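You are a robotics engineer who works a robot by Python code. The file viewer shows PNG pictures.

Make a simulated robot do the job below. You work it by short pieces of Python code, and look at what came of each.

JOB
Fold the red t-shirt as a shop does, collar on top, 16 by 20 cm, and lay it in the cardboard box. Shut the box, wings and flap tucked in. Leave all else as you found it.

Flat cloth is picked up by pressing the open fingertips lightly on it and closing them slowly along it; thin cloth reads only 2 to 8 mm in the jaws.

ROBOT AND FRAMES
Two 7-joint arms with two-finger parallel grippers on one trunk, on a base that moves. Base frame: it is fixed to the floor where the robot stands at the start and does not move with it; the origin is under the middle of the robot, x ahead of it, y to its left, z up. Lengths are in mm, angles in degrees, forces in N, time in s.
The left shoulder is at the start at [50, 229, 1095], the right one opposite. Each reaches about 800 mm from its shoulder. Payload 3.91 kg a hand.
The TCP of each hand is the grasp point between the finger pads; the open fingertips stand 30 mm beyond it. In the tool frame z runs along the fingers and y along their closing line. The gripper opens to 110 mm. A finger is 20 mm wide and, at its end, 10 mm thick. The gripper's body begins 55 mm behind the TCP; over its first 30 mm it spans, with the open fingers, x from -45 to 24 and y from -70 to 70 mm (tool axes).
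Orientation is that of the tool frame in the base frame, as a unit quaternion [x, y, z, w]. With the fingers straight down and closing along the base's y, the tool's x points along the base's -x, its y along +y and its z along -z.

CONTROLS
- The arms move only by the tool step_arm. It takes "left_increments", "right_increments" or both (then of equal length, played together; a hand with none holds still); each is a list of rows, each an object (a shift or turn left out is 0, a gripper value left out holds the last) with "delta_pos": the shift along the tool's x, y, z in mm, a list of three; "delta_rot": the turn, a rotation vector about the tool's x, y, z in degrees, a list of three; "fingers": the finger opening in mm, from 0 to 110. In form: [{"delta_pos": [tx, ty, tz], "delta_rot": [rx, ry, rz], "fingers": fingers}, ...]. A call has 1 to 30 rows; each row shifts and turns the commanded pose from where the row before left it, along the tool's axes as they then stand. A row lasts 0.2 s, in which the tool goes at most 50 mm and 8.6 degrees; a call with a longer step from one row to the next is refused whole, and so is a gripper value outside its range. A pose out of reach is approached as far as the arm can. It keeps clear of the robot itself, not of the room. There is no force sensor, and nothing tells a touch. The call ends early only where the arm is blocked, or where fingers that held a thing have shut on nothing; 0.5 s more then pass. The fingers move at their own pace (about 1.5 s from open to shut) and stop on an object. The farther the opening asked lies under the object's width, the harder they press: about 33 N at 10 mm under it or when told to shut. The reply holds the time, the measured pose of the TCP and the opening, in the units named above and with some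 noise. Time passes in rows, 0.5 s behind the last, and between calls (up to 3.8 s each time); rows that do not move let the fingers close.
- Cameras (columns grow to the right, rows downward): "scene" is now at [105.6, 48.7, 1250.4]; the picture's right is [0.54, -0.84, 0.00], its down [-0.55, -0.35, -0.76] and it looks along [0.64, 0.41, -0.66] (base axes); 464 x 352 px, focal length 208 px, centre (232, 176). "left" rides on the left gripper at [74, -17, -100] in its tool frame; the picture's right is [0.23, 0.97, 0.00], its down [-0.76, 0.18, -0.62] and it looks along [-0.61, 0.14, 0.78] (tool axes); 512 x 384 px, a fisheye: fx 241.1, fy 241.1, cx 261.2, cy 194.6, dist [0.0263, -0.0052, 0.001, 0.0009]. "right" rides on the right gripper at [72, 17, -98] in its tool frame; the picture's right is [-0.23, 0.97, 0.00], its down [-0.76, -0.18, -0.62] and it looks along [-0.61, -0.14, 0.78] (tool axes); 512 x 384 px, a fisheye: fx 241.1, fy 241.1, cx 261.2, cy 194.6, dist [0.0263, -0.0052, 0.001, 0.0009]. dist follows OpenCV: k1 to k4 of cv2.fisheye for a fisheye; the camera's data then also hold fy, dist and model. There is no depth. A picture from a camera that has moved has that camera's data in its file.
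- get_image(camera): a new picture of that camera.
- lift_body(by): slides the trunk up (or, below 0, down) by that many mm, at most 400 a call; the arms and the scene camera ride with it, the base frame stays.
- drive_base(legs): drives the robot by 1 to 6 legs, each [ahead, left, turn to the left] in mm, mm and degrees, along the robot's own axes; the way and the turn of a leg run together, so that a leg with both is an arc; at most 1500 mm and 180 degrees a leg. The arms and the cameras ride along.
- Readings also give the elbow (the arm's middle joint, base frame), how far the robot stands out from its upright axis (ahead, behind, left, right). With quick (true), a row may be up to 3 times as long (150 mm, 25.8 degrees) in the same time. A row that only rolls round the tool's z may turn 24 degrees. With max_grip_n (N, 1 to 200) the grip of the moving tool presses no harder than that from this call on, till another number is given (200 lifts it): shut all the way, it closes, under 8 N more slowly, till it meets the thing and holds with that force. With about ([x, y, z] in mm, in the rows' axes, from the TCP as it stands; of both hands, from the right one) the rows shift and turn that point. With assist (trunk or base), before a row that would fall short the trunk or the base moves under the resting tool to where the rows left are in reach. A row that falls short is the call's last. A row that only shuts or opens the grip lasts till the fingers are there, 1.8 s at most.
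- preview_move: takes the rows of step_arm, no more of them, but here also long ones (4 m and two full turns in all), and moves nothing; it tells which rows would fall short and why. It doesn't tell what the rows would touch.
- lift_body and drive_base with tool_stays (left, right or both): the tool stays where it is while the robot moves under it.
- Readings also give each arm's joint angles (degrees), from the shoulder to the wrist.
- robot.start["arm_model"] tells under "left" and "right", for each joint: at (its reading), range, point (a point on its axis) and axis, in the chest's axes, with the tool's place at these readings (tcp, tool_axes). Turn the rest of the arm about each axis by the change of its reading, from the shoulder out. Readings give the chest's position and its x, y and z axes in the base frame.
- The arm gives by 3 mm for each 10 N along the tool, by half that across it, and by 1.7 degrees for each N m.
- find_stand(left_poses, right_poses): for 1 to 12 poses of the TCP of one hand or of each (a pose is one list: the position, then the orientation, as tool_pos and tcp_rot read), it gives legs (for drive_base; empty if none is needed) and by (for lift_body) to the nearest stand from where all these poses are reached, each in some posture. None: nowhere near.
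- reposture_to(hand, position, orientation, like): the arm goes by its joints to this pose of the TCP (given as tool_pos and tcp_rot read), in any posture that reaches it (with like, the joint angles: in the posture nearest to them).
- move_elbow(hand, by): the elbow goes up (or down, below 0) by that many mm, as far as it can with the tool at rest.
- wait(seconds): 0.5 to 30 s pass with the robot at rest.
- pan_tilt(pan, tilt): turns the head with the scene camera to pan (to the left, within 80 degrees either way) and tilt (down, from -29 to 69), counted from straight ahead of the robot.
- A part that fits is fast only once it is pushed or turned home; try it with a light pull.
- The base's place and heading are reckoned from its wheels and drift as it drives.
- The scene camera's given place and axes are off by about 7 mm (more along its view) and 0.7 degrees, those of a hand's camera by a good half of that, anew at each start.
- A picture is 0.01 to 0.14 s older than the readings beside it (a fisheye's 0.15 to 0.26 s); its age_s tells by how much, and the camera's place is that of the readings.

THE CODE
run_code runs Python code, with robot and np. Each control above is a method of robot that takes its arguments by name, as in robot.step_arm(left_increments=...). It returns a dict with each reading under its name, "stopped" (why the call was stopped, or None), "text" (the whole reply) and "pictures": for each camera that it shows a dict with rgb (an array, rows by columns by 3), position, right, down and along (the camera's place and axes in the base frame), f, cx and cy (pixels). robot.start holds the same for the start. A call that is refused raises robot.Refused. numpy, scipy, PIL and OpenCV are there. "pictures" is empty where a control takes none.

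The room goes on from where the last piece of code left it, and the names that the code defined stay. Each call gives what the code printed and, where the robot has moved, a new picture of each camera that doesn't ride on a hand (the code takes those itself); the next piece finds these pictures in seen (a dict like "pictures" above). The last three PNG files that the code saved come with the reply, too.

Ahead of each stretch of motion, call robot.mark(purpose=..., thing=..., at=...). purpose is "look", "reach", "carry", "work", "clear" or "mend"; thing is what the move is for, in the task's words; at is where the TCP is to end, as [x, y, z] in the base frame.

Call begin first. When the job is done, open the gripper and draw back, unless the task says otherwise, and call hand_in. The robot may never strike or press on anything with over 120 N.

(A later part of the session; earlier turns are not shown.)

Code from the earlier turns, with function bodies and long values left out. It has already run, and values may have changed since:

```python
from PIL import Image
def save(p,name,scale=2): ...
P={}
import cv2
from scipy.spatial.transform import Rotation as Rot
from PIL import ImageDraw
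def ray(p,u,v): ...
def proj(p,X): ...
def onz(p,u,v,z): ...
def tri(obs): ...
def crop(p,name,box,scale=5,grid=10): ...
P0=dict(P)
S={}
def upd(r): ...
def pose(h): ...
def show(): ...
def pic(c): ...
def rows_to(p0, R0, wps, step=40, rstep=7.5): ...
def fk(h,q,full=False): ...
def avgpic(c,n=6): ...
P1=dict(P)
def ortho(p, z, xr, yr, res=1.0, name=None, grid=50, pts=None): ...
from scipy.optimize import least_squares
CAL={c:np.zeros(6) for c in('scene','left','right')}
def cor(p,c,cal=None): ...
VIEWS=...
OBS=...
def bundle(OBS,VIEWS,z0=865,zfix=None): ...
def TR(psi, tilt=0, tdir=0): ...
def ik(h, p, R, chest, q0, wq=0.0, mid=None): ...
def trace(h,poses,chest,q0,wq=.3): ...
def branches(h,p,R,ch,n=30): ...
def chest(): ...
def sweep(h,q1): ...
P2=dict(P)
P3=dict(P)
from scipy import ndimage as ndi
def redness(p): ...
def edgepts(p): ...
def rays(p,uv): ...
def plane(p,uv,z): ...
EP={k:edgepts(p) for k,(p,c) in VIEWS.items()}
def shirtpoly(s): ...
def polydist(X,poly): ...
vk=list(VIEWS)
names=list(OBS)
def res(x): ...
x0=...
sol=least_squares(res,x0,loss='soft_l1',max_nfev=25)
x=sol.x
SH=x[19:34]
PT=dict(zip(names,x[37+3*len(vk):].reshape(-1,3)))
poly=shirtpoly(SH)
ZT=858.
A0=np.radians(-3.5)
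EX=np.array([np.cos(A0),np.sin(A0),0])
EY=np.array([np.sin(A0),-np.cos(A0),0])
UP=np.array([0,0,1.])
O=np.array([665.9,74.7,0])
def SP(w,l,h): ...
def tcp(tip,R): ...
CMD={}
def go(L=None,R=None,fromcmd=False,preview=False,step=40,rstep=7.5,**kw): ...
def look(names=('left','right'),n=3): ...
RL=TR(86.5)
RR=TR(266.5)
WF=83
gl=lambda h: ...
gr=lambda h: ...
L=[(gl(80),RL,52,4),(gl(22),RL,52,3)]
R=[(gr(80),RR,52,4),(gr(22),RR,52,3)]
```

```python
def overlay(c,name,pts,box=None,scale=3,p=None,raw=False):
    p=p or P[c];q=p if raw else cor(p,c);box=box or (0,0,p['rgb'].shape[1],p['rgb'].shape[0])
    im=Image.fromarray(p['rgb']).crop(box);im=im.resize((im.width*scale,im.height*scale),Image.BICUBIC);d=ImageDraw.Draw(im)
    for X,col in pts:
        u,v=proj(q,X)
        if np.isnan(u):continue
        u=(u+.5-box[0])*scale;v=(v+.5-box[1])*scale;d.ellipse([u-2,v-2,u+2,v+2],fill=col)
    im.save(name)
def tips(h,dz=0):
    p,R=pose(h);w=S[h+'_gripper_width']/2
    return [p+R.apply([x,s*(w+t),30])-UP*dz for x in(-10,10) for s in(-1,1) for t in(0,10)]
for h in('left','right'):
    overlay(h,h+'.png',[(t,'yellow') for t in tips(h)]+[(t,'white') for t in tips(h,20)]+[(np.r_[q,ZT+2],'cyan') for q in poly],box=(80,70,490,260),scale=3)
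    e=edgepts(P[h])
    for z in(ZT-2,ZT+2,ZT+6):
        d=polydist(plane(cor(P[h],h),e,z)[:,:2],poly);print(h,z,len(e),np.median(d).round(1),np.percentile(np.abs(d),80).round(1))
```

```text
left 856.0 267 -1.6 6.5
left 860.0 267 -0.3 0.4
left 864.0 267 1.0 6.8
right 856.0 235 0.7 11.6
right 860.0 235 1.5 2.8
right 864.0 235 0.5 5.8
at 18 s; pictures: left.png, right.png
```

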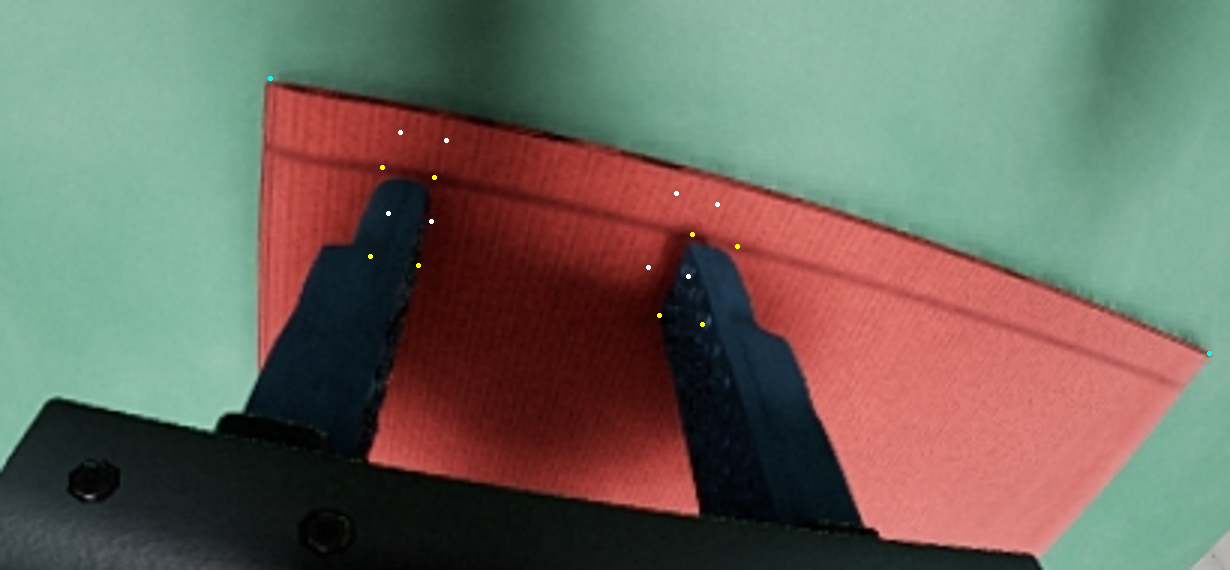

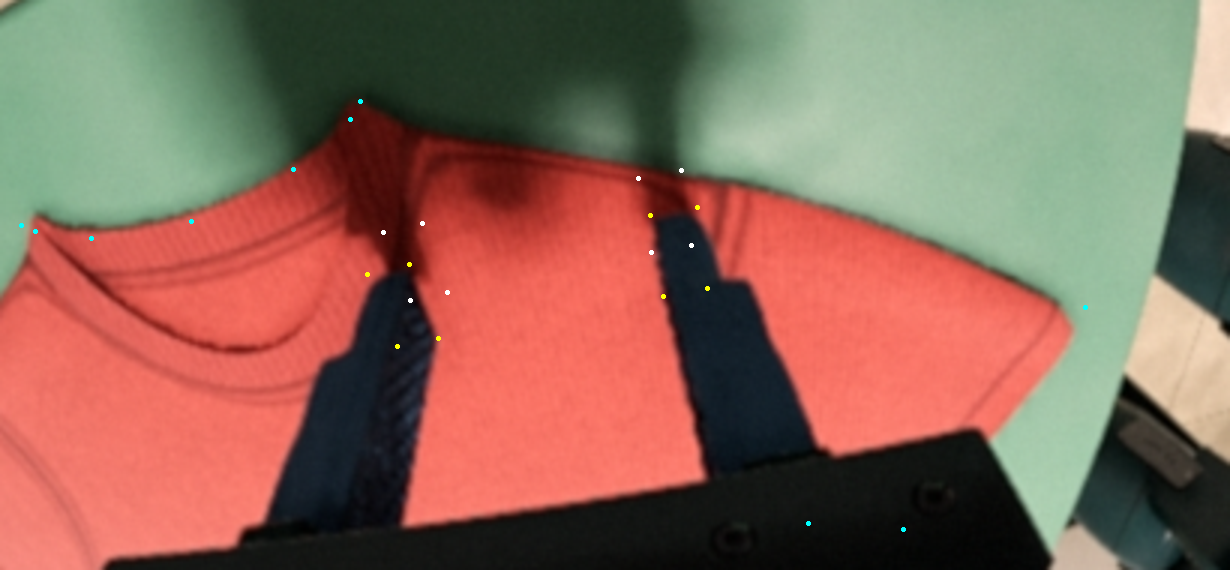

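```python
gr=lambda h:tcp(SP(-WF,353,h),RR)
go([(gl(6),RL,52,2),(gl(-1.5),RL,52,3)],[(gr(6),RR,52,2),(gr(-1.5),RR,52,3)])
def meas(n=8):
    rs=[robot.get_image(camera='scene') for _ in range(n)]
    if 'left_tool_pos' in rs[0]:
        for h in('left','right'):print(h,np.mean([r[h+'_tool_pos'] for r in rs],0).round(2),np.mean([r[h+'_gripper_width'] for r in rs]).round(2),'cmd',CMD[h][0].round(1))
    else: print(rs[0].keys())
meas()
look()
```

```text
left at [582.6  62.7 892.5] err [ 0.6 -0.1  6. ] rot [-0.  -0.2  0. ] grip 51.5 q [76.0, 20.0, -104.0, 85.0, 78.0, -70.0, -21.0] elb [480.0, 325.0, 1185.0]
right at [ 562.  -272.5  892.2] err [0.5 0.1 5.7] rot [ 0.1 -0.2 -0.2] grip 51.7 q [72.0, 51.0, -98.0, 93.0, 77.0, -68.0, -45.0] elb [340.0, -440.0, 1195.0]
dict_keys(['stopped', 'text', 'taken', 'pictures'])
at 19 s; pictures: scene, left.png, right.png
```

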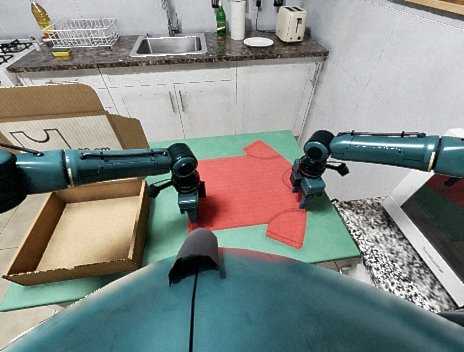

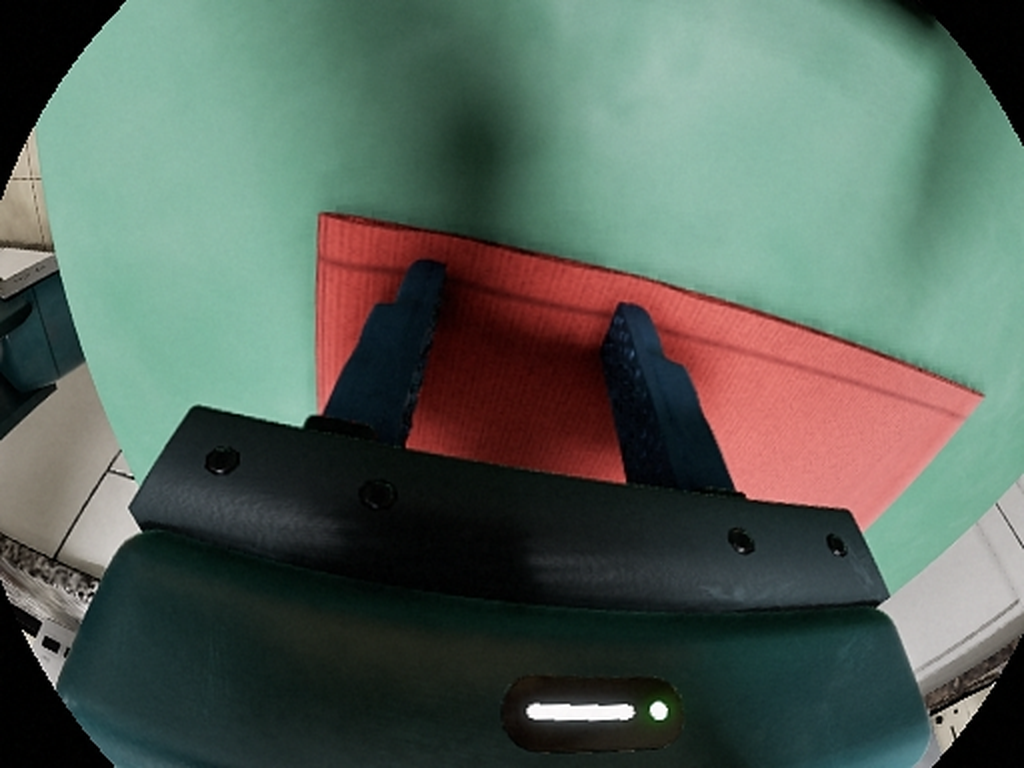

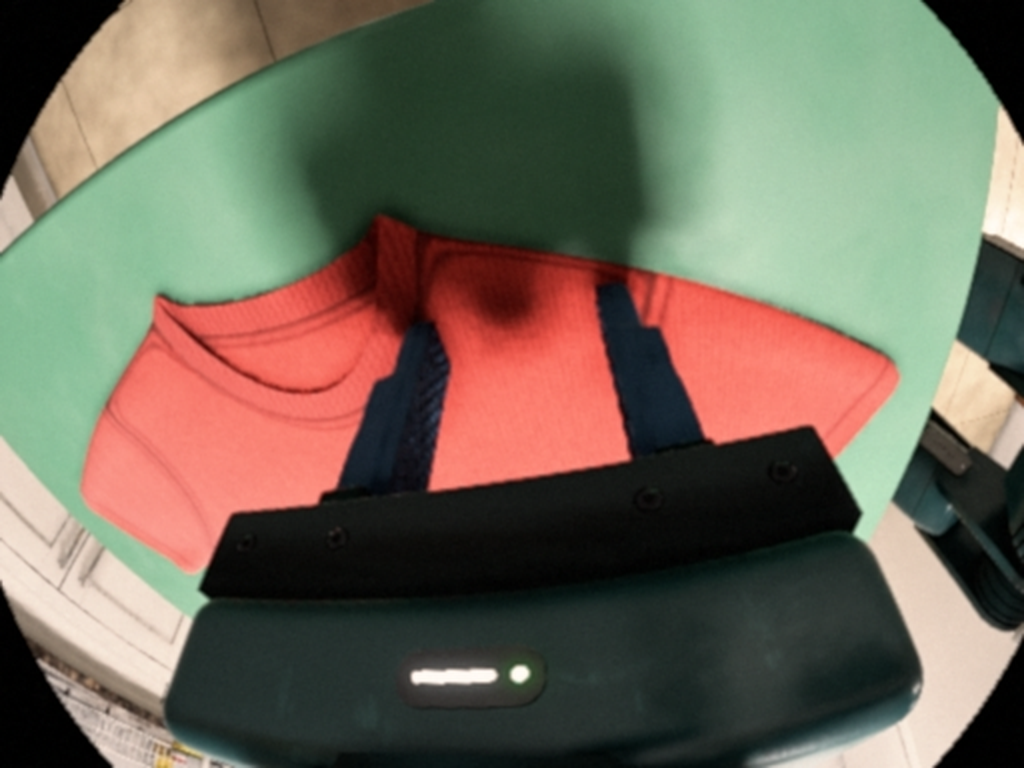

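```python
go([(gl(1),RL,None,1)],[(gr(1),RR,None,1)],fromcmd=True)
```

```text
left at [582.8  62.6 892.6] err [ 0.8 -0.2  3.6] rot [0. 0. 0.] grip 51.7 q [76.0, 20.0, -104.0, 85.0, 78.0, -71.0, -21.0] elb [481.0, 325.0, 1185.0]
right at [ 562.  -272.5  892.3] err [0.5 0.1 3.3] rot [ 0.1 -0.2 -0.2] grip 51.7 q [72.0, 52.0, -98.0, 93.0, 77.0, -68.0, -45.0] elb [340.0, -441.0, 1195.0]
at 19 s; pictures: scene
```

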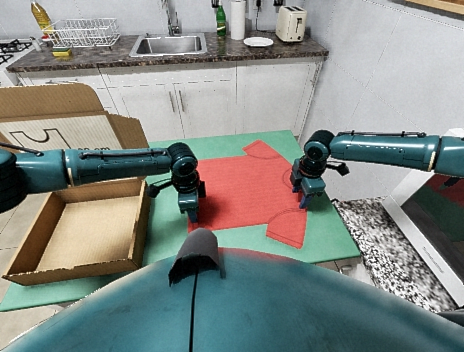

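```python
def fingers(seq,hands=('left','right'),**kw):
    r=upd(robot.step_arm(**{h+'_increments':[{'fingers':float(f)} for f in seq] for h in hands},**kw))
    for h in hands: print(h,S[h+'_tool_pos'],'grip',S[h+'_gripper_width'])
    print('t',S['t'])
robot.mark(purpose='work',thing='red t-shirt',at=gl(1).round().tolist())
fingers([47,42,37,32,27,22,17,12,6,0])
look()
```

```text
left [583.1, 62.2, 892.9] grip 4.1
right [562.2, -272.0, 892.5] grip 4.1
t 37.9
at 38 s; pictures: scene, left.png, right.png
```

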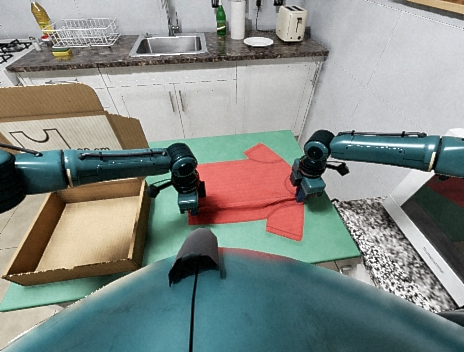

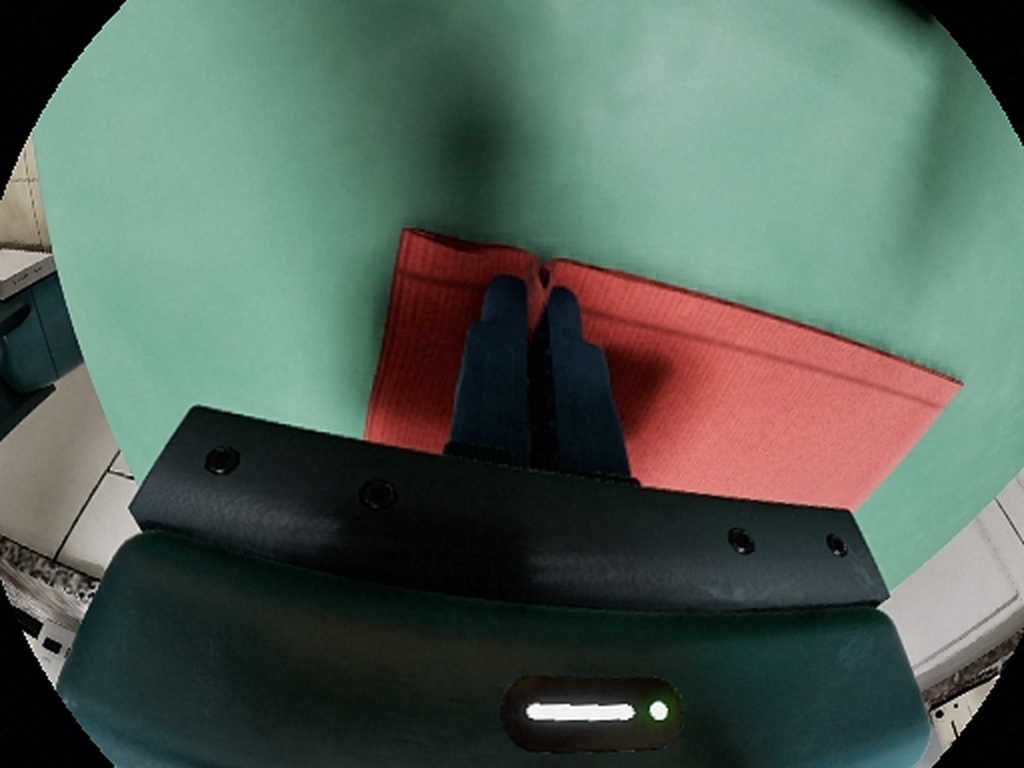

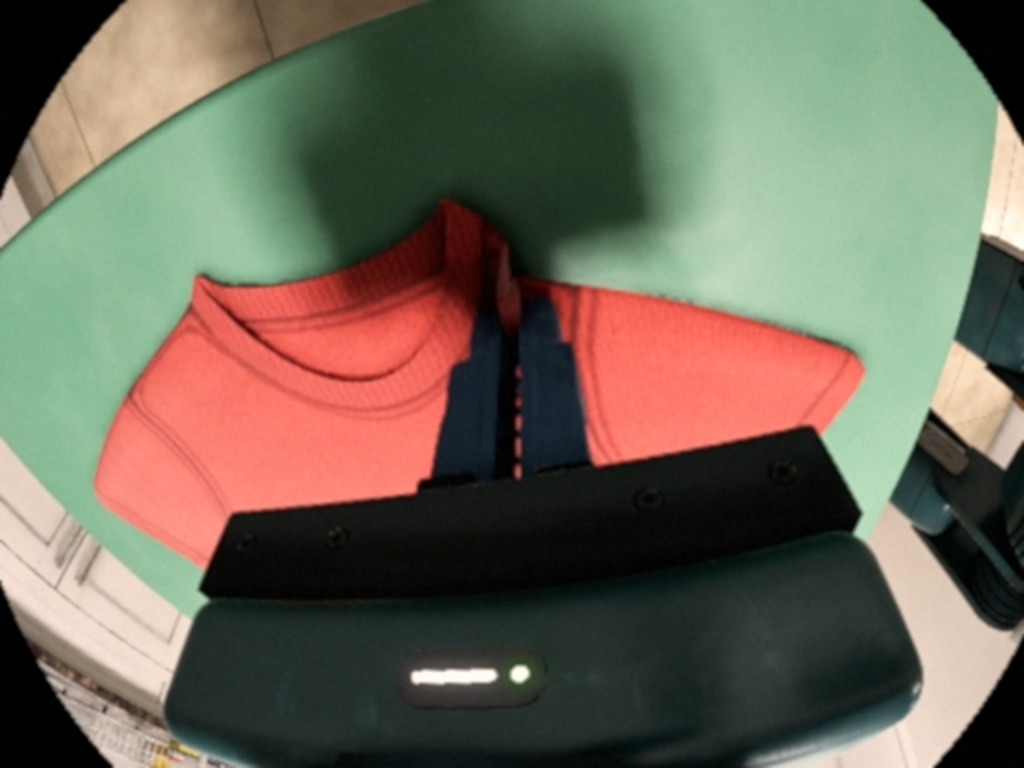

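```python
_go=go
def go(L=None,R=None,fromcmd=True,**kw): return _go(L,R,fromcmd=fromcmd,**kw)
ZT=860.
def both(w,h,tilt=0,f=None,n=1,lL=17,lR=353):
    # tilt>0: hands lean toward the robot
    a=TR(86.5,tilt,176.5);b=TR(266.5,tilt,176.5)
    return (tcp(SP(w,lL,h),a),a,f,n),(tcp(SP(w,lR,h),b),b,f,n)
def path(*wps,**kw):
    return go([w[0] for w in wps],[w[1] for w in wps],**kw)
wp=[both(-81,15,0,n=2,lL=16,lR=354),both(-60,90,0,n=4,lL=16,lR=354),both(-35,150,8,n=4,lL=16,lR=354),both(-30,165,10,n=2,lL=16,lR=354)]
robot.mark(purpose='work',thing='red t-shirt',at=wp[-1][0][0].round().tolist())
path(*wp,preview=True)
path(*wp)
look(('scene','left','right'))
```

```text
12 rows: every row is in reach
left at [ 629.6   60.8 1054.6] err [-0.2 -0.1  0.1] rot [-0.2 -0.1 -0.1] grip 4.1 q [93.0, 23.0, -97.0, 92.0, 83.0, -80.0, -20.0] elb [486.0, 342.0, 1272.0]
right at [ 608.8 -276.3 1055.3] err [-0.3  0.2  0.8] rot [-0.3  0.  -0. ] grip 3.9 q [88.0, 55.0, -91.0, 99.0, 81.0, -81.0, -45.0] elb [335.0, -453.0, 1254.0]
at 41 s; pictures: scene, scene.png, left.png, right.png
```

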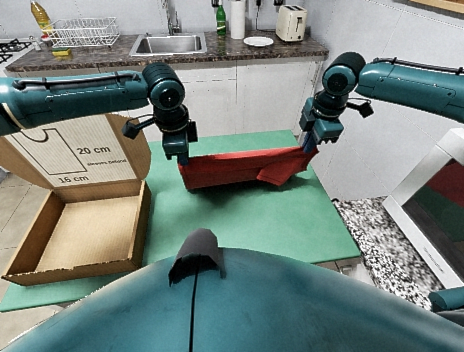

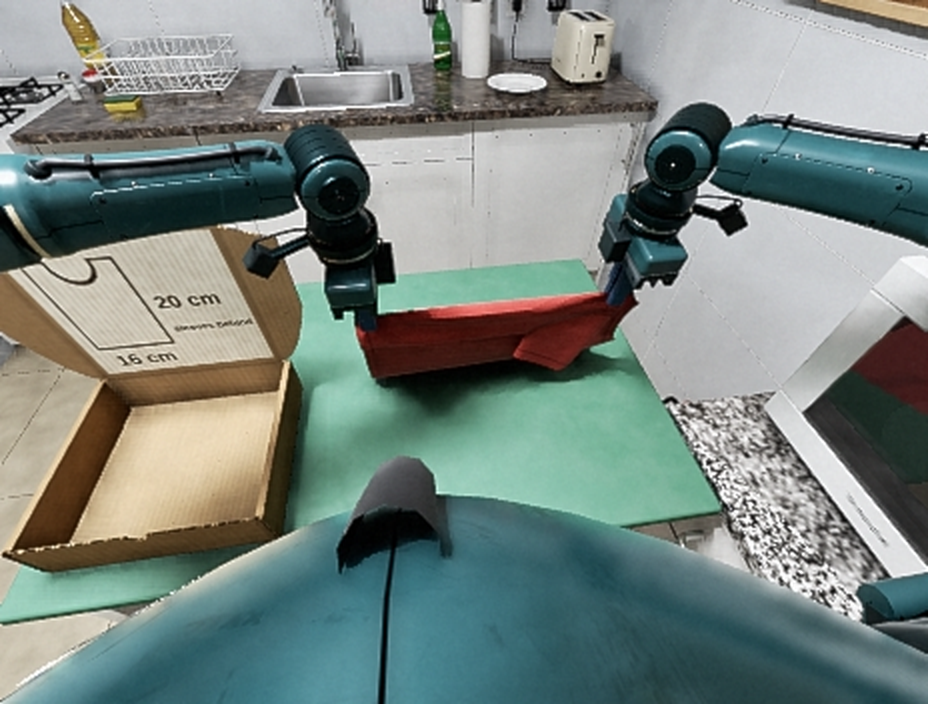

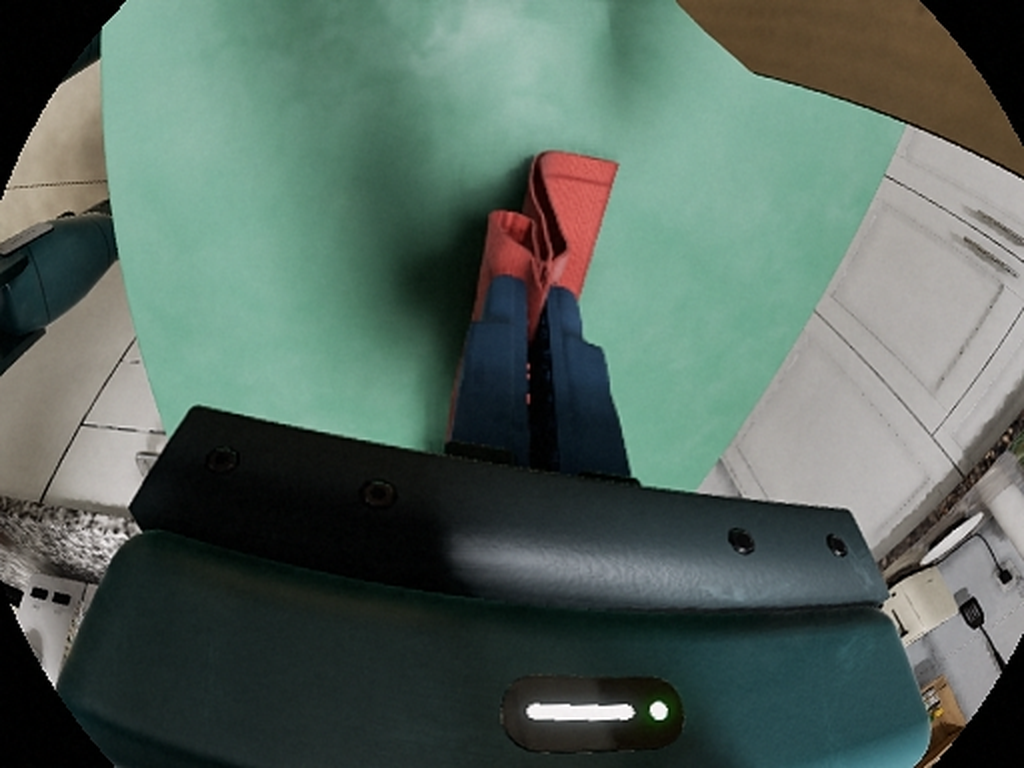

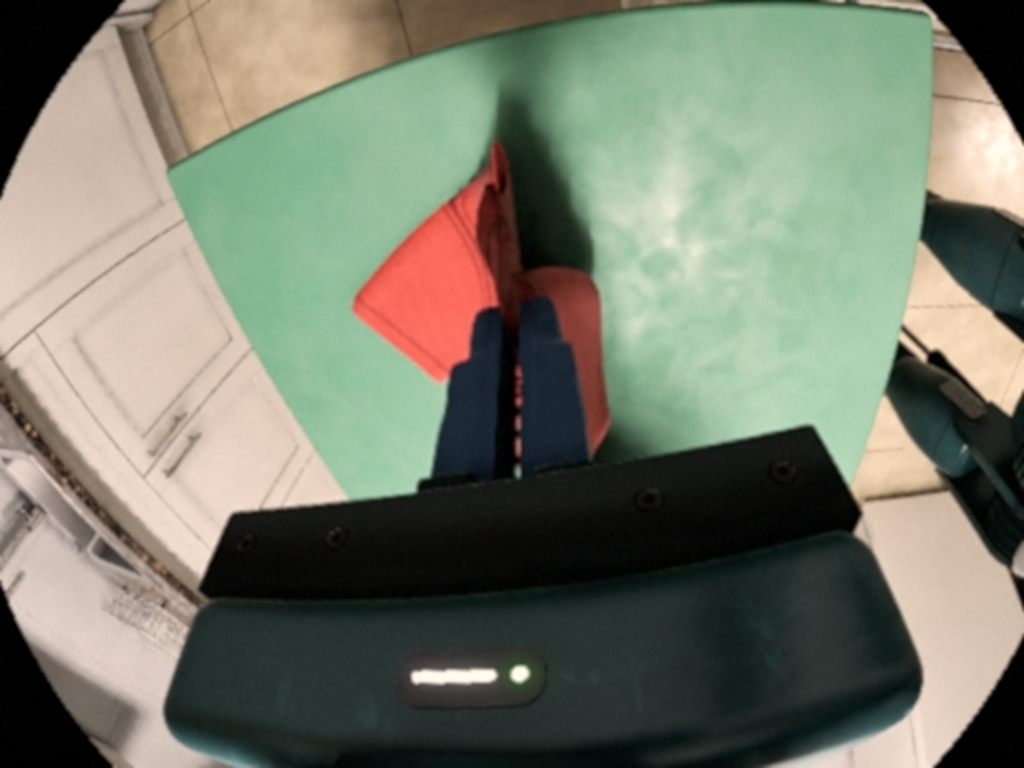

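```python
crop(P['scene'],'a.png',(165,125,335,205),7)
crop(P['right'],'b.png',(160,60,330,240),5)
crop(P['left'],'c.png',(210,60,330,200),6)
```

```text
at 41 s; pictures: a.png, b.png, c.png
```

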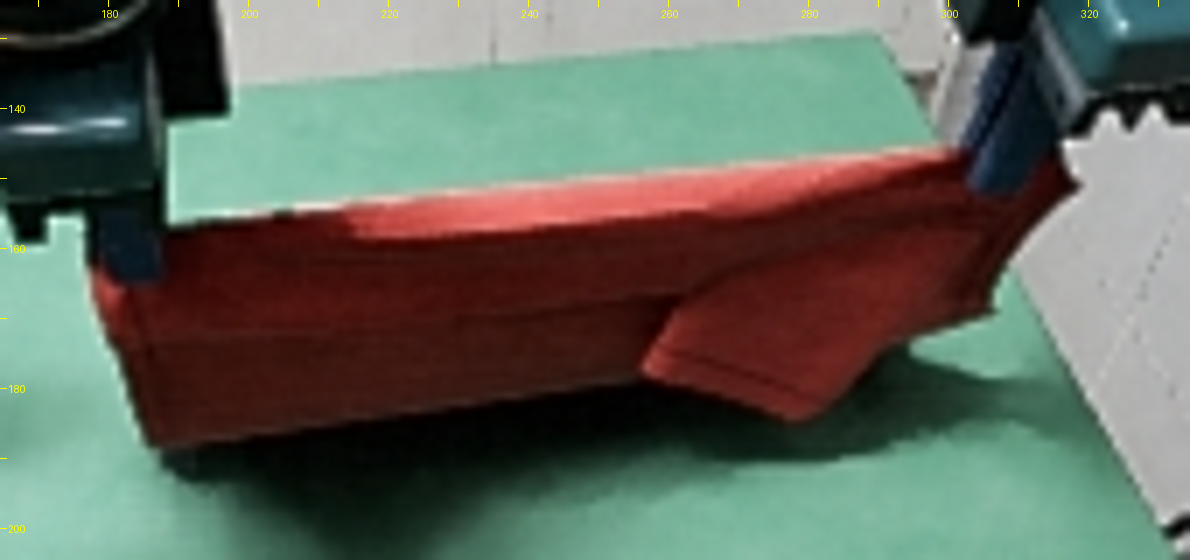

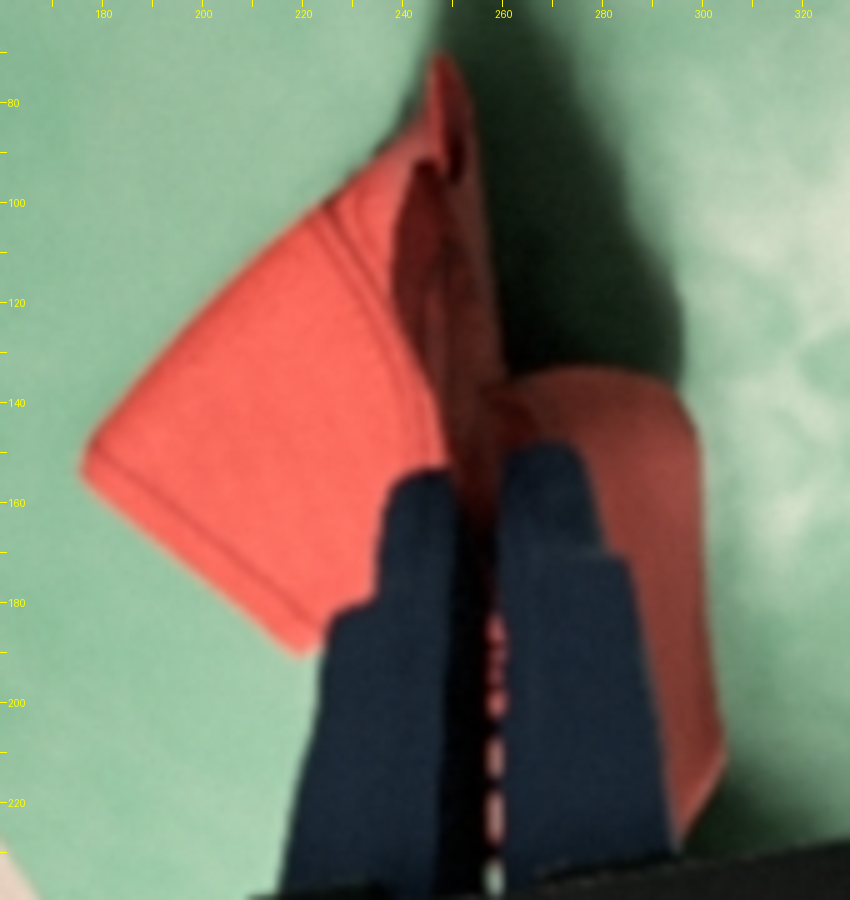

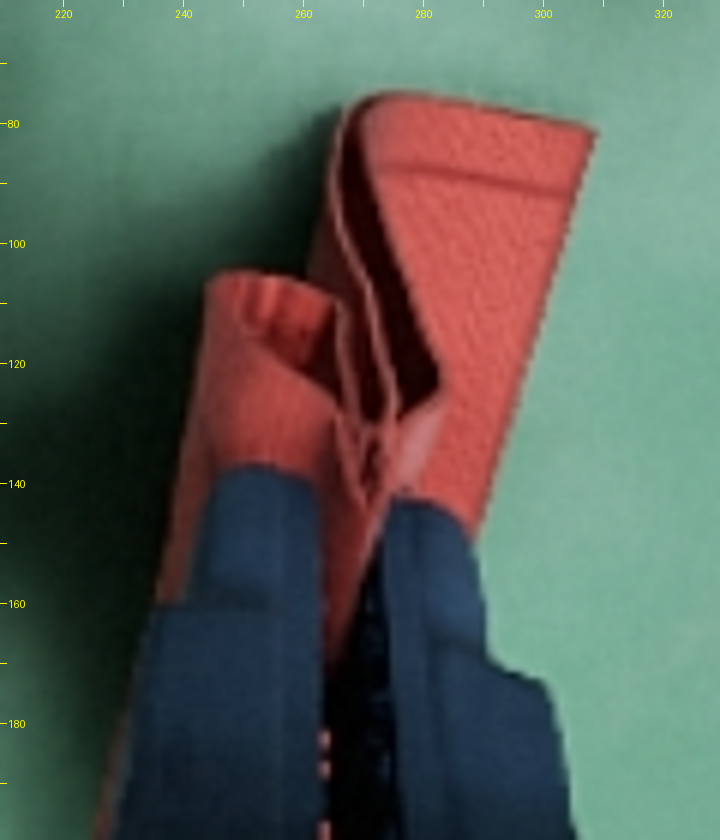

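```python
P4=dict(P)
sc=cor(P['scene'],'scene');lc=cor(P['left'],'left');rc=cor(P['right'],'right')
print('sleeve',tri([(sc,256,177),(rc,304,212)]))
for uv in[(279,185)]:
    o,d=ray(sc,*uv);print([(o+d*(x-o[0])/d[0]).round() for x in(560,575,590)])
crop(P['scene'],'a.png',(0,75,170,300),5)
s2=P2['scene'];crop(s2,'b.png',(0,45,180,240),5)
print('wing',tri([(cor(P3['scene'],'scene'),138,119),(lc,377,37)]))
print(tri([(cor(P3['scene'],'scene'),138,119),(cor(P3['left'],'left'),484,68)]),tri([(lc,377,37),(cor(P3['left'],'left'),484,68)]))
```

```text
sleeve (array([ 613.5, -141.6,  934.8]), [3.8, 3.8])
[array([ 560., -189.,  954.]), array([ 575., -198.,  933.]), array([ 590., -207.,  913.])]
wing (array([ 564.6,  117.6, 1200. ]), [8.9, 8.9])
(array([ 382.1,   71.1, 1305.5]), [12.6, 12.6]) (array([ 679.2,  141.6, 1030. ]), [0.2, 0.2])
at 41 s; pictures: a.png, b.png
```

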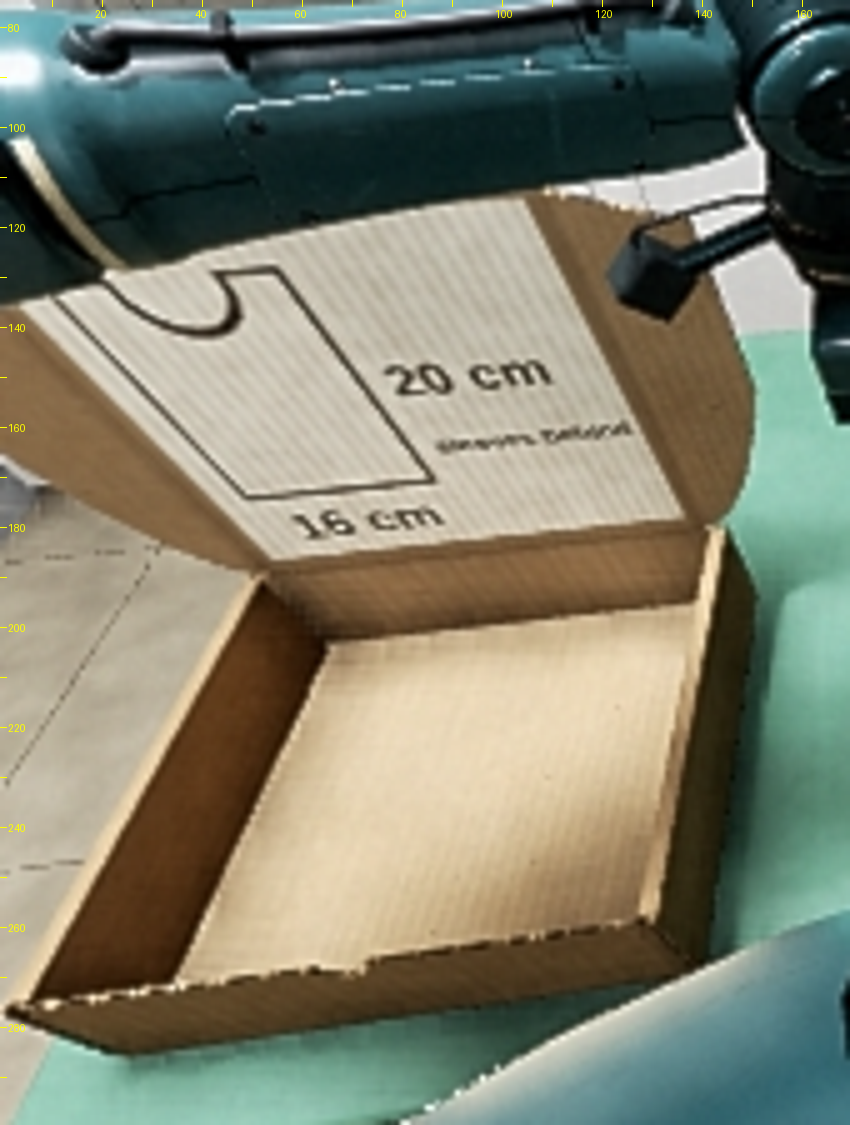

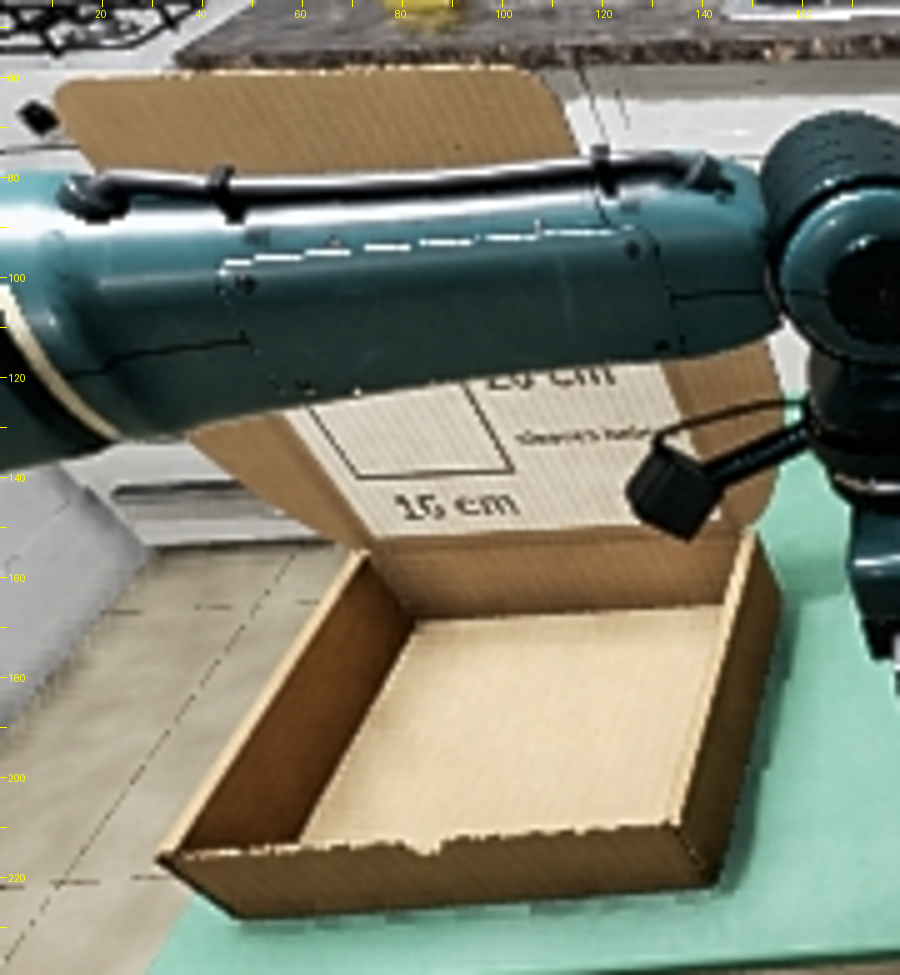

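```python
def predict(h,wps,q0=None,p0=None,ch=None,verbose=True):
    ch=chest() if ch is None else np.array(ch,float);q=np.array(S[h+'_joint angles'] if q0 is None else q0,float);p,R=p0 or CMD.get(h,pose(h))
    for w in wps:
        rv=(R.inv()*w[1]).as_rotvec()
        for s in np.linspace(0,1,6)[1:]:
            q,err,m,el=ik(h,p+(np.array(w[0])-p)*s,R*Rot.from_rotvec(rv*s),ch,q)
        p,R=np.array(w[0],float),w[1]
        if verbose: print(h[0],p.round(),q.round(),'err %.1f marg %.0f'%(err,m),'elb',el.round())
    return q
predict('right',[(np.array([561,-276,910]),RR)],q0=[89.1,62.8,-91.1,109.5,89.1,-88.1,-43.3],p0=(np.array([532.7,-283.5,1059.7]),RR))
k=dict(lL=16,lR=354)
wp=[both(-27,135,10,n=2,**k),both(-95,80,20,n=5,**k),both(-162,24,30,n=5,**k),both(-183,13,32,n=3,**k)]
predict('right',[w[1] for w in wp]);predict('left',[w[0] for w in wp])
s1=cor(P1['scene'],'scene');r1=cor(P1['right'],'right');r2=cor(P2['right'],'right')
print('mw',tri([(s1,363,182),(r1,99,203)]),tri([(s1,415,109),(r1,57,271)]))
print('bottom edge',onz(s1,440,305,862),onz(r1,25,48,862))
crop(P3['scene'],'a.png',(330,100,464,352),4)
```

```text
r [ 561. -276.  910.] [ 75.  53. -98.  95.  78. -71. -45.] err 0.0 marg 44 elb [ 336. -446. 1204.]
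r [ 612. -277. 1025.] [ 85.  54. -92.  98.  79. -77. -45.] err 0.0 marg 38 elb [ 337. -451. 1243.]
r [ 539. -272.  968.] [ 77.  66. -97. 119.  58. -65. -29.] err 0.0 marg 25 elb [ 278. -482. 1225.]
r [ 468. -268.  910.] [  63.   73. -104.  130.   23.  -58.   -8.] err 0.0 marg 14 elb [ 233. -494. 1205.]
r [ 446. -266.  898.] [  58.   74. -106.  133.   13.  -58.   -3.] err 0.0 marg 11 elb [ 223. -496. 1201.]
l [ 633.   61. 1025.] [ 90.  22. -99.  90.  80. -78. -20.] err 0.0 marg 37 elb [ 487.  338. 1257.]
l [560.  65. 968.] [  86.   26. -107.  111.   58.  -74.    3.] err 0.0 marg 33 elb [ 480.  357. 1232.]
l [488.  70. 910.] [  76.   23. -117.  122.   32.  -82.   24.] err 0.0 marg 22 elb [ 476.  344. 1182.]
l [466.  71. 898.] [  73.   21. -119.  123.   26.  -85.   28.] err 0.0 marg 21 elb [ 473.  337. 1167.]
mw (array([ 510.2, -538. ,  845.1]), [1.7, 1.7]) (array([ 521.2, -553.6, 1115.1]), [4.1, 4.1])
bottom edge [ 133.63908359 -487.62038243  862.        ] [  -3.62603297 -488.32068725  862.        ]
at 41 s; pictures: a.png
```

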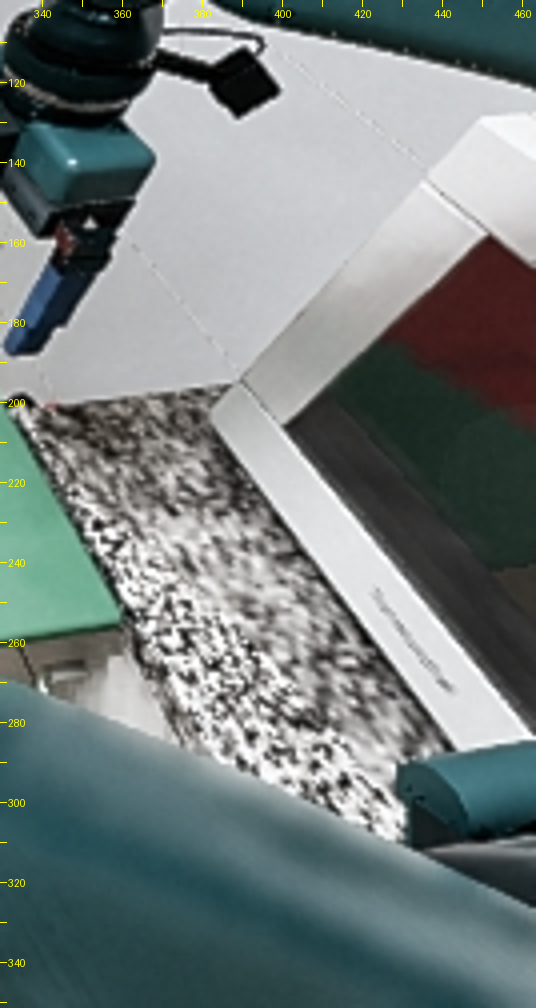

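```python
print('mw top',tri([(s1,415,109),(r1,57,271),(cor(P3['scene'],'scene'),450,129),(cor(P0['right'],'right'),28,335)]))
wp=[both(-27,135,10,n=2,**k),both(-95,80,19,n=6,**k),both(-162,25,27,n=6,**k),both(-183,14,29,n=3,**k)]
robot.mark(purpose='work',thing='red t-shirt',at=wp[-1][0][0].round().tolist())
path(*wp,preview=True)
path(*wp)
look(('scene','left','right'))
```

```text
mw top (array([ 502. , -522.6, 1131.7]), [3.5, 7.7, 5.8, 6.3])
17 rows: every row is in reach
STOPPED stopped in row 16 (right hand): the arm was blocked; the commanded pose is now the measured one
t: 46.0
left_tool_pos: [485.8, 69.9, 910.5]
left_tcp_rot: [0.707, 0.666, 0.162, 0.175]
left_gripper_width: 4.1
left_joint angles: [75.8, 23.4, -115.4, 121.3, 34.4, -80.7, 22.2]
left_elbow: [473.0, 347.9, 1181.8]
right_tool_pos: [473.9, -269.7, 928.0]
right_tcp_rot: [-0.663, 0.707, -0.184, 0.165]
right_gripper_width: 3.9
right_joint angles: [64.1, 73.5, -101.3, 131.5, 28.7, -60.3, -12.1]
right_elbow: [234.0, -495.0, 1212.0]
left joints allow a turn about the tool's z of: [230.0, -220.0]
right joints allow a turn about the tool's z of: [190.0, -180.0]
trunk travel left (down, up): [-482.0, 21.0]
robot x, y, heading: [119.3, 37.3, -3.6]
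stands out: [400.0, 300.0, 400.0, 580.0]
chest position: [122.6, 33.3, 1261.8]
chest axes: [[0.998, -0.0626, -0.0002], [0.0626, 0.998, -0.0002], [0.0002, 0.0002, 1.0]]
head pan, tilt: [-7.9, 48.1]
stopped in row 16 (right hand): the arm was blocked; the commanded pose is now the measured one
left at [485.8  69.9 910.5] err [18.1 -0.9 10.3] rot [-0.1  1.4  0. ] grip 4.1 q [76.0, 23.0, -115.0, 121.0, 34.0, -81.0, 22.0] elb [473.0, 348.0, 1182.0]
right at [ 473.9 -269.7  928. ] err [26.8 -3.1 27.8] rot [-0.6  0.4 -0.3] grip 3.9 q [64.0, 74.0, -101.0, 132.0, 29.0, -60.0, -12.0] elb [234.0, -495.0, 1212.0]
at 46 s; pictures: scene, scene.png, left.png, right.png
```

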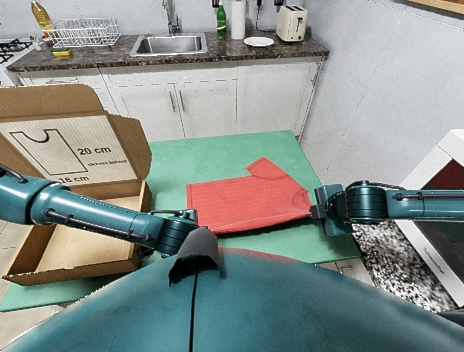

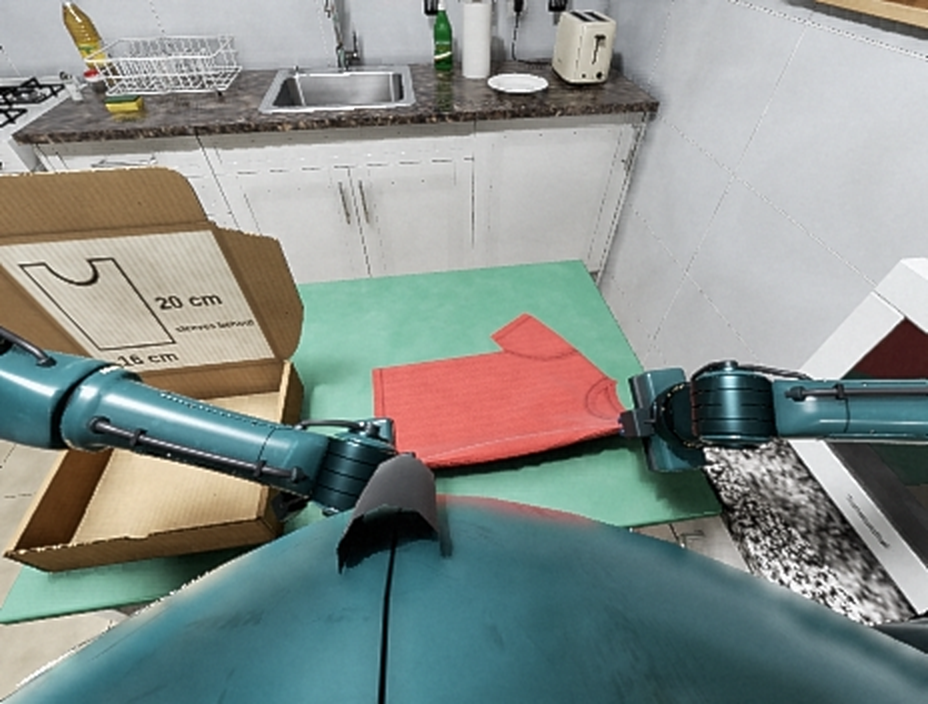

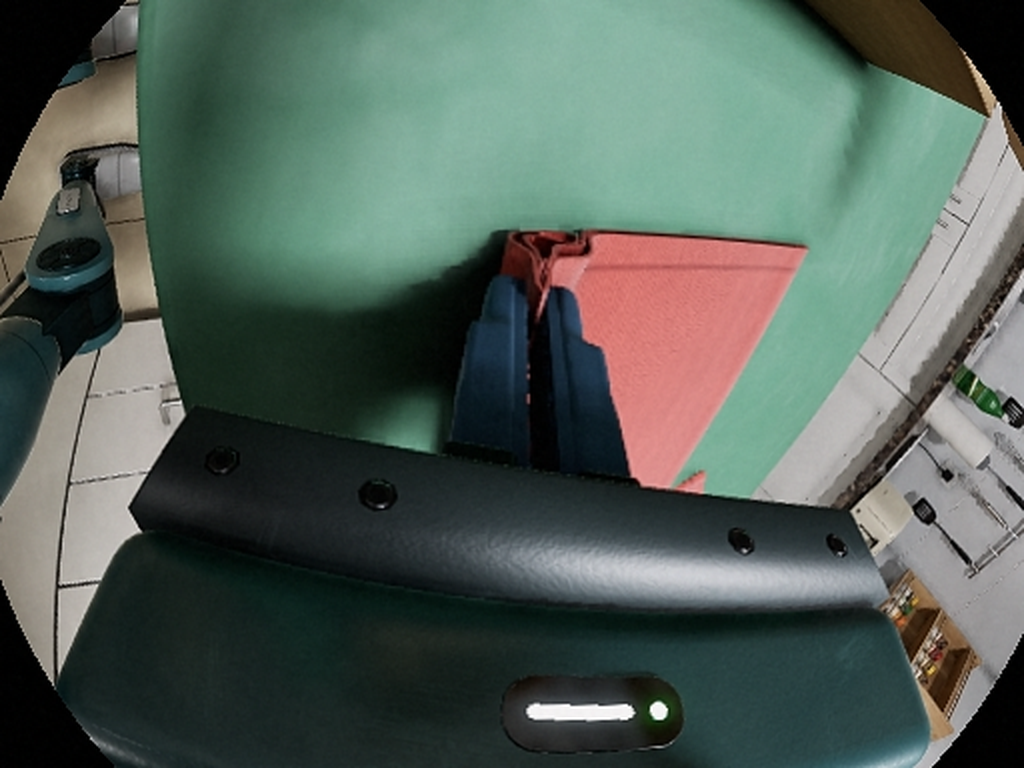

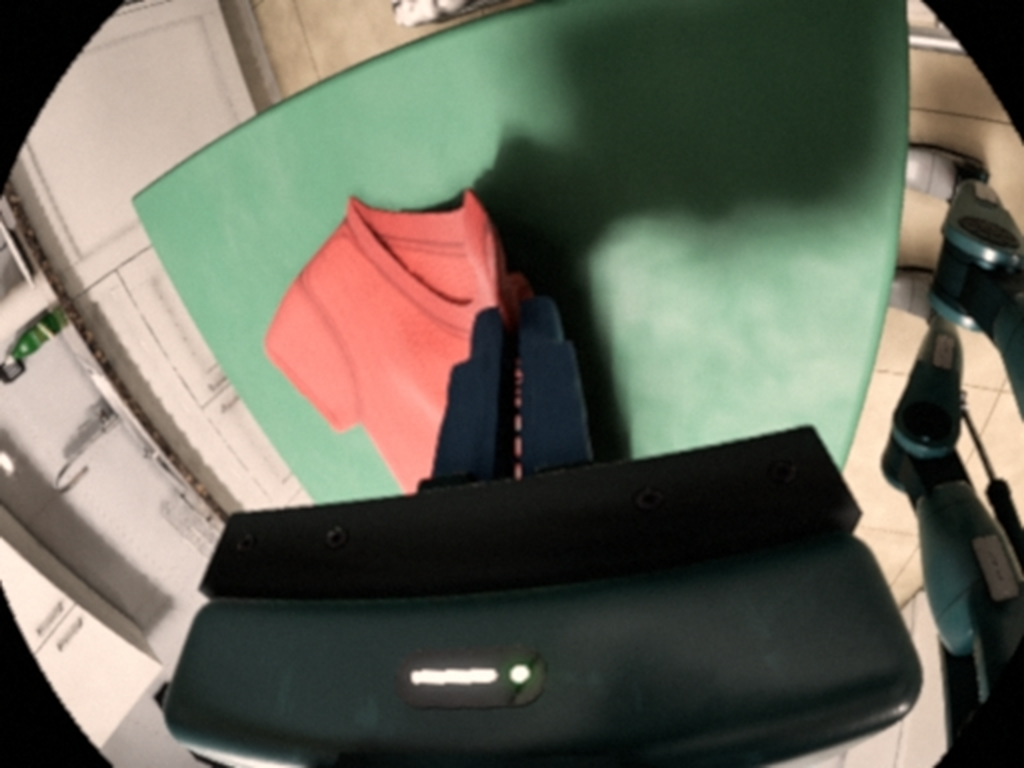

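```python
CMD['left']=pose('left');CMD['right']=pose('right')
a=P3['scene']['rgb'][120:320,370:464];b=P['scene']['rgb'][120:320,370:464]
Image.fromarray(np.hstack([a,b])).resize((188*5,200*5),Image.BICUBIC).save('a.png')
def swivel(h,dz,q=None,pR=None,ch=None):
    ch=chest() if ch is None else ch;q=np.array(S[h+'_joint angles'] if q is None else q,float);p,R=pR or CMD[h];z0=fk(h,q,True)[2][3][2]
    for _ in range(200):
        pp,RR,pts,axs=fk(h,q,True);J=np.vstack([np.cross(axs,pp-pts).T,200*axs.T]);n=np.linalg.svd(J)[2][-1]
        if (pts[3][2]-z0-dz)*np.sign(dz)>=0:break
        if (fk(h,q+n,True)[2][3][2]-pts[3][2])*dz<0:n=-n
        q=ik(h,p,R,ch,q+n)[0]
    return q
q=swivel('right',60);print(q.round())
wp=[both(-168,20,27,n=3,**k),both(-185,12,28,n=3,**k)]
q=predict('right',[w[1] for w in wp]+[both(-205,50,28,**k)[1],both(-100,70,10,**k)[1],both(-30,20,0,**k)[1],both(-190,170,0,**k)[1]],q0=q)
```

```text
[ 100.   65. -143.  131.   26.  -53.    4.]
r [ 463. -268.  907.] [  97.   64. -143.  130.   23.  -52.    7.] err 0.0 marg 4 elb [ 288. -481. 1263.]
r [ 446. -266.  898.] [  93.   65. -143.  132.   17.  -53.   10.] err 0.0 marg 4 elb [ 281. -484. 1253.]
r [ 426. -265.  936.] [ 101.   73. -146.  140.   21.  -57.    3.] err 0.0 marg 1 elb [ 244. -497. 1264.]
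r [ 539. -272.  960.] [ 112.   52. -141.  112.   80.  -49.  -29.] err 0.0 marg 6 elb [ 336. -446. 1322.]
r [ 614. -277.  910.] [  97.   38. -133.   81.  104.  -53.  -54.] err 0.0 marg 14 elb [ 401. -392. 1278.]
r [ 455. -267. 1060.] [ 132.   63. -141.  128.   97.  -70.  -35.] err 0.0 marg 6 elb [ 264. -476. 1352.]
at 46 s; pictures: a.png
```

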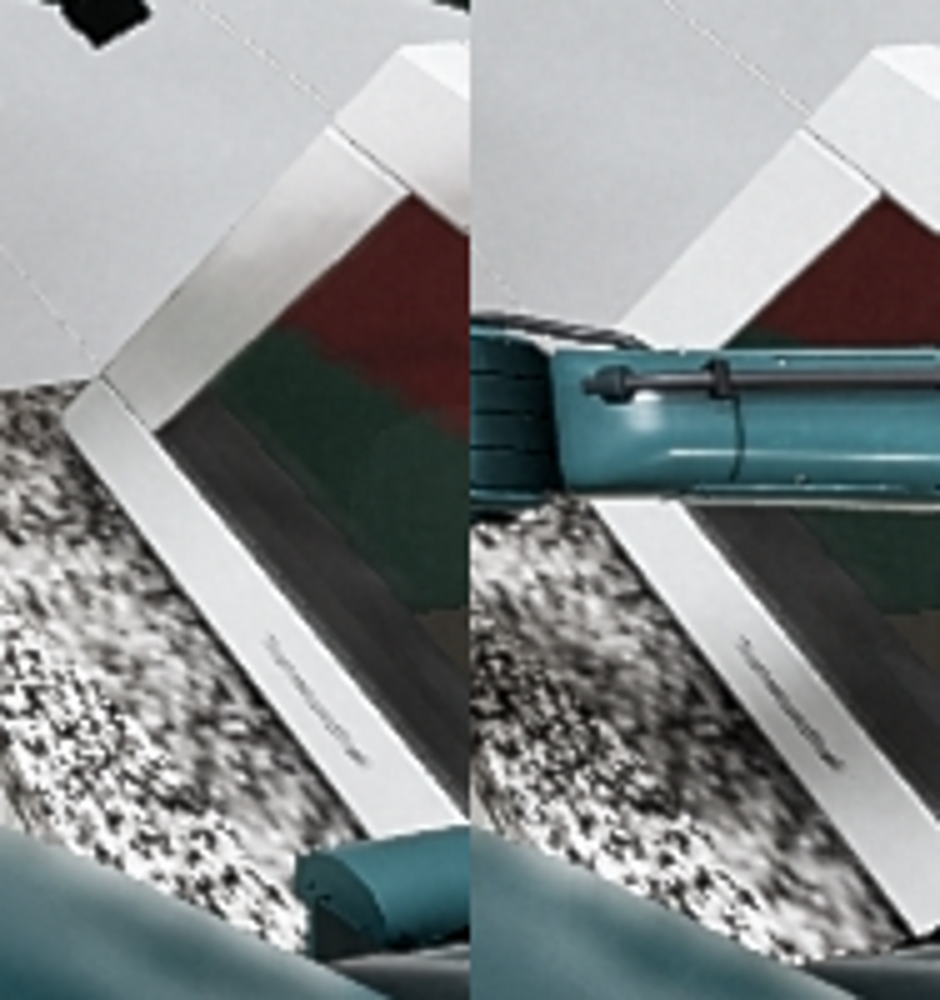

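```python
robot.mark(purpose='mend',thing='red t-shirt',at=pose('right')[0].round().tolist())
upd(robot.move_elbow(hand='right',by=42));show()
CMD['left']=pose('left');CMD['right']=pose('right')
wp=[both(-170,22,26,n=3,**k),both(-190,12,26,n=3,**k)]
predict('right',[w[1] for w in wp])
path(*wp,preview=True)
```

```text
left [485.8, 69.8, 909.6] [0.707, 0.666, 0.162, 0.175] 4.1 [75.6, 23.4, -115.5, 121.2, 34.3, -80.6, 22.3] elb [473.0, 347.9, 1181.8]
right [473.7, -269.4, 928.2] [-0.663, 0.707, -0.183, 0.166] 3.9 [88.8, 69.8, -129.0, 131.5, 27.5, -55.9, -2.9] elb [261.0, -491.1, 1246.9]
t 47.3 chest [122.6, 33.1, 1262.3] base [119.4, 37.2, -3.6]
r [ 461. -267.  909.] [  86.   69. -130.  130.   27.  -54.   -2.] err 0.0 marg 14 elb [ 266. -489. 1242.]
r [ 442. -266.  899.] [  84.   70. -131.  132.   22.  -55.    1.] err 0.0 marg 12 elb [ 259. -491. 1236.]
6 rows: every row is in reach
at 47 s; pictures: scene
```

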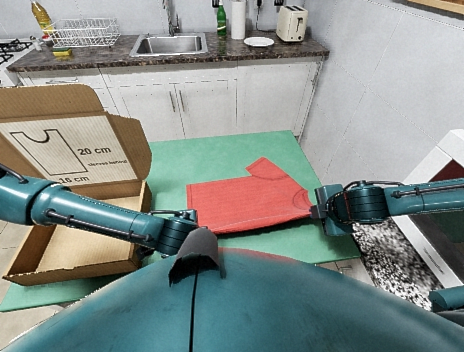

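```python
robot.mark(purpose='work',thing='red t-shirt',at=wp[-1][0][0].round().tolist())
path(*wp)
look(('scene',));crop(P['left'],'b.png',(200,70,440,260),4);crop(P['left'] if 0 else avgpic('right',3),'c.png',(110,70,330,260),4);crop(avgpic('left',3),'b.png',(200,70,440,260),4)
```

```text
left at [461.1  71.3 899.2] err [-1.1  0.2  0.2] rot [-0.1 -0.3 -0. ] grip 4.1 q [73.0, 23.0, -117.0, 123.0, 33.0, -82.0, 24.0] elb [471.0, 345.0, 1170.0]
right at [ 441.5 -266.   898.9] err [-0.   0.2 -0.1] rot [-0.1 -0.2 -0.3] grip 3.9 q [78.0, 71.0, -125.0, 132.0, 22.0, -56.0, -1.0] elb [251.0, -493.0, 1227.0]
at 49 s; pictures: scene, scene.png, c.png, b.png
```

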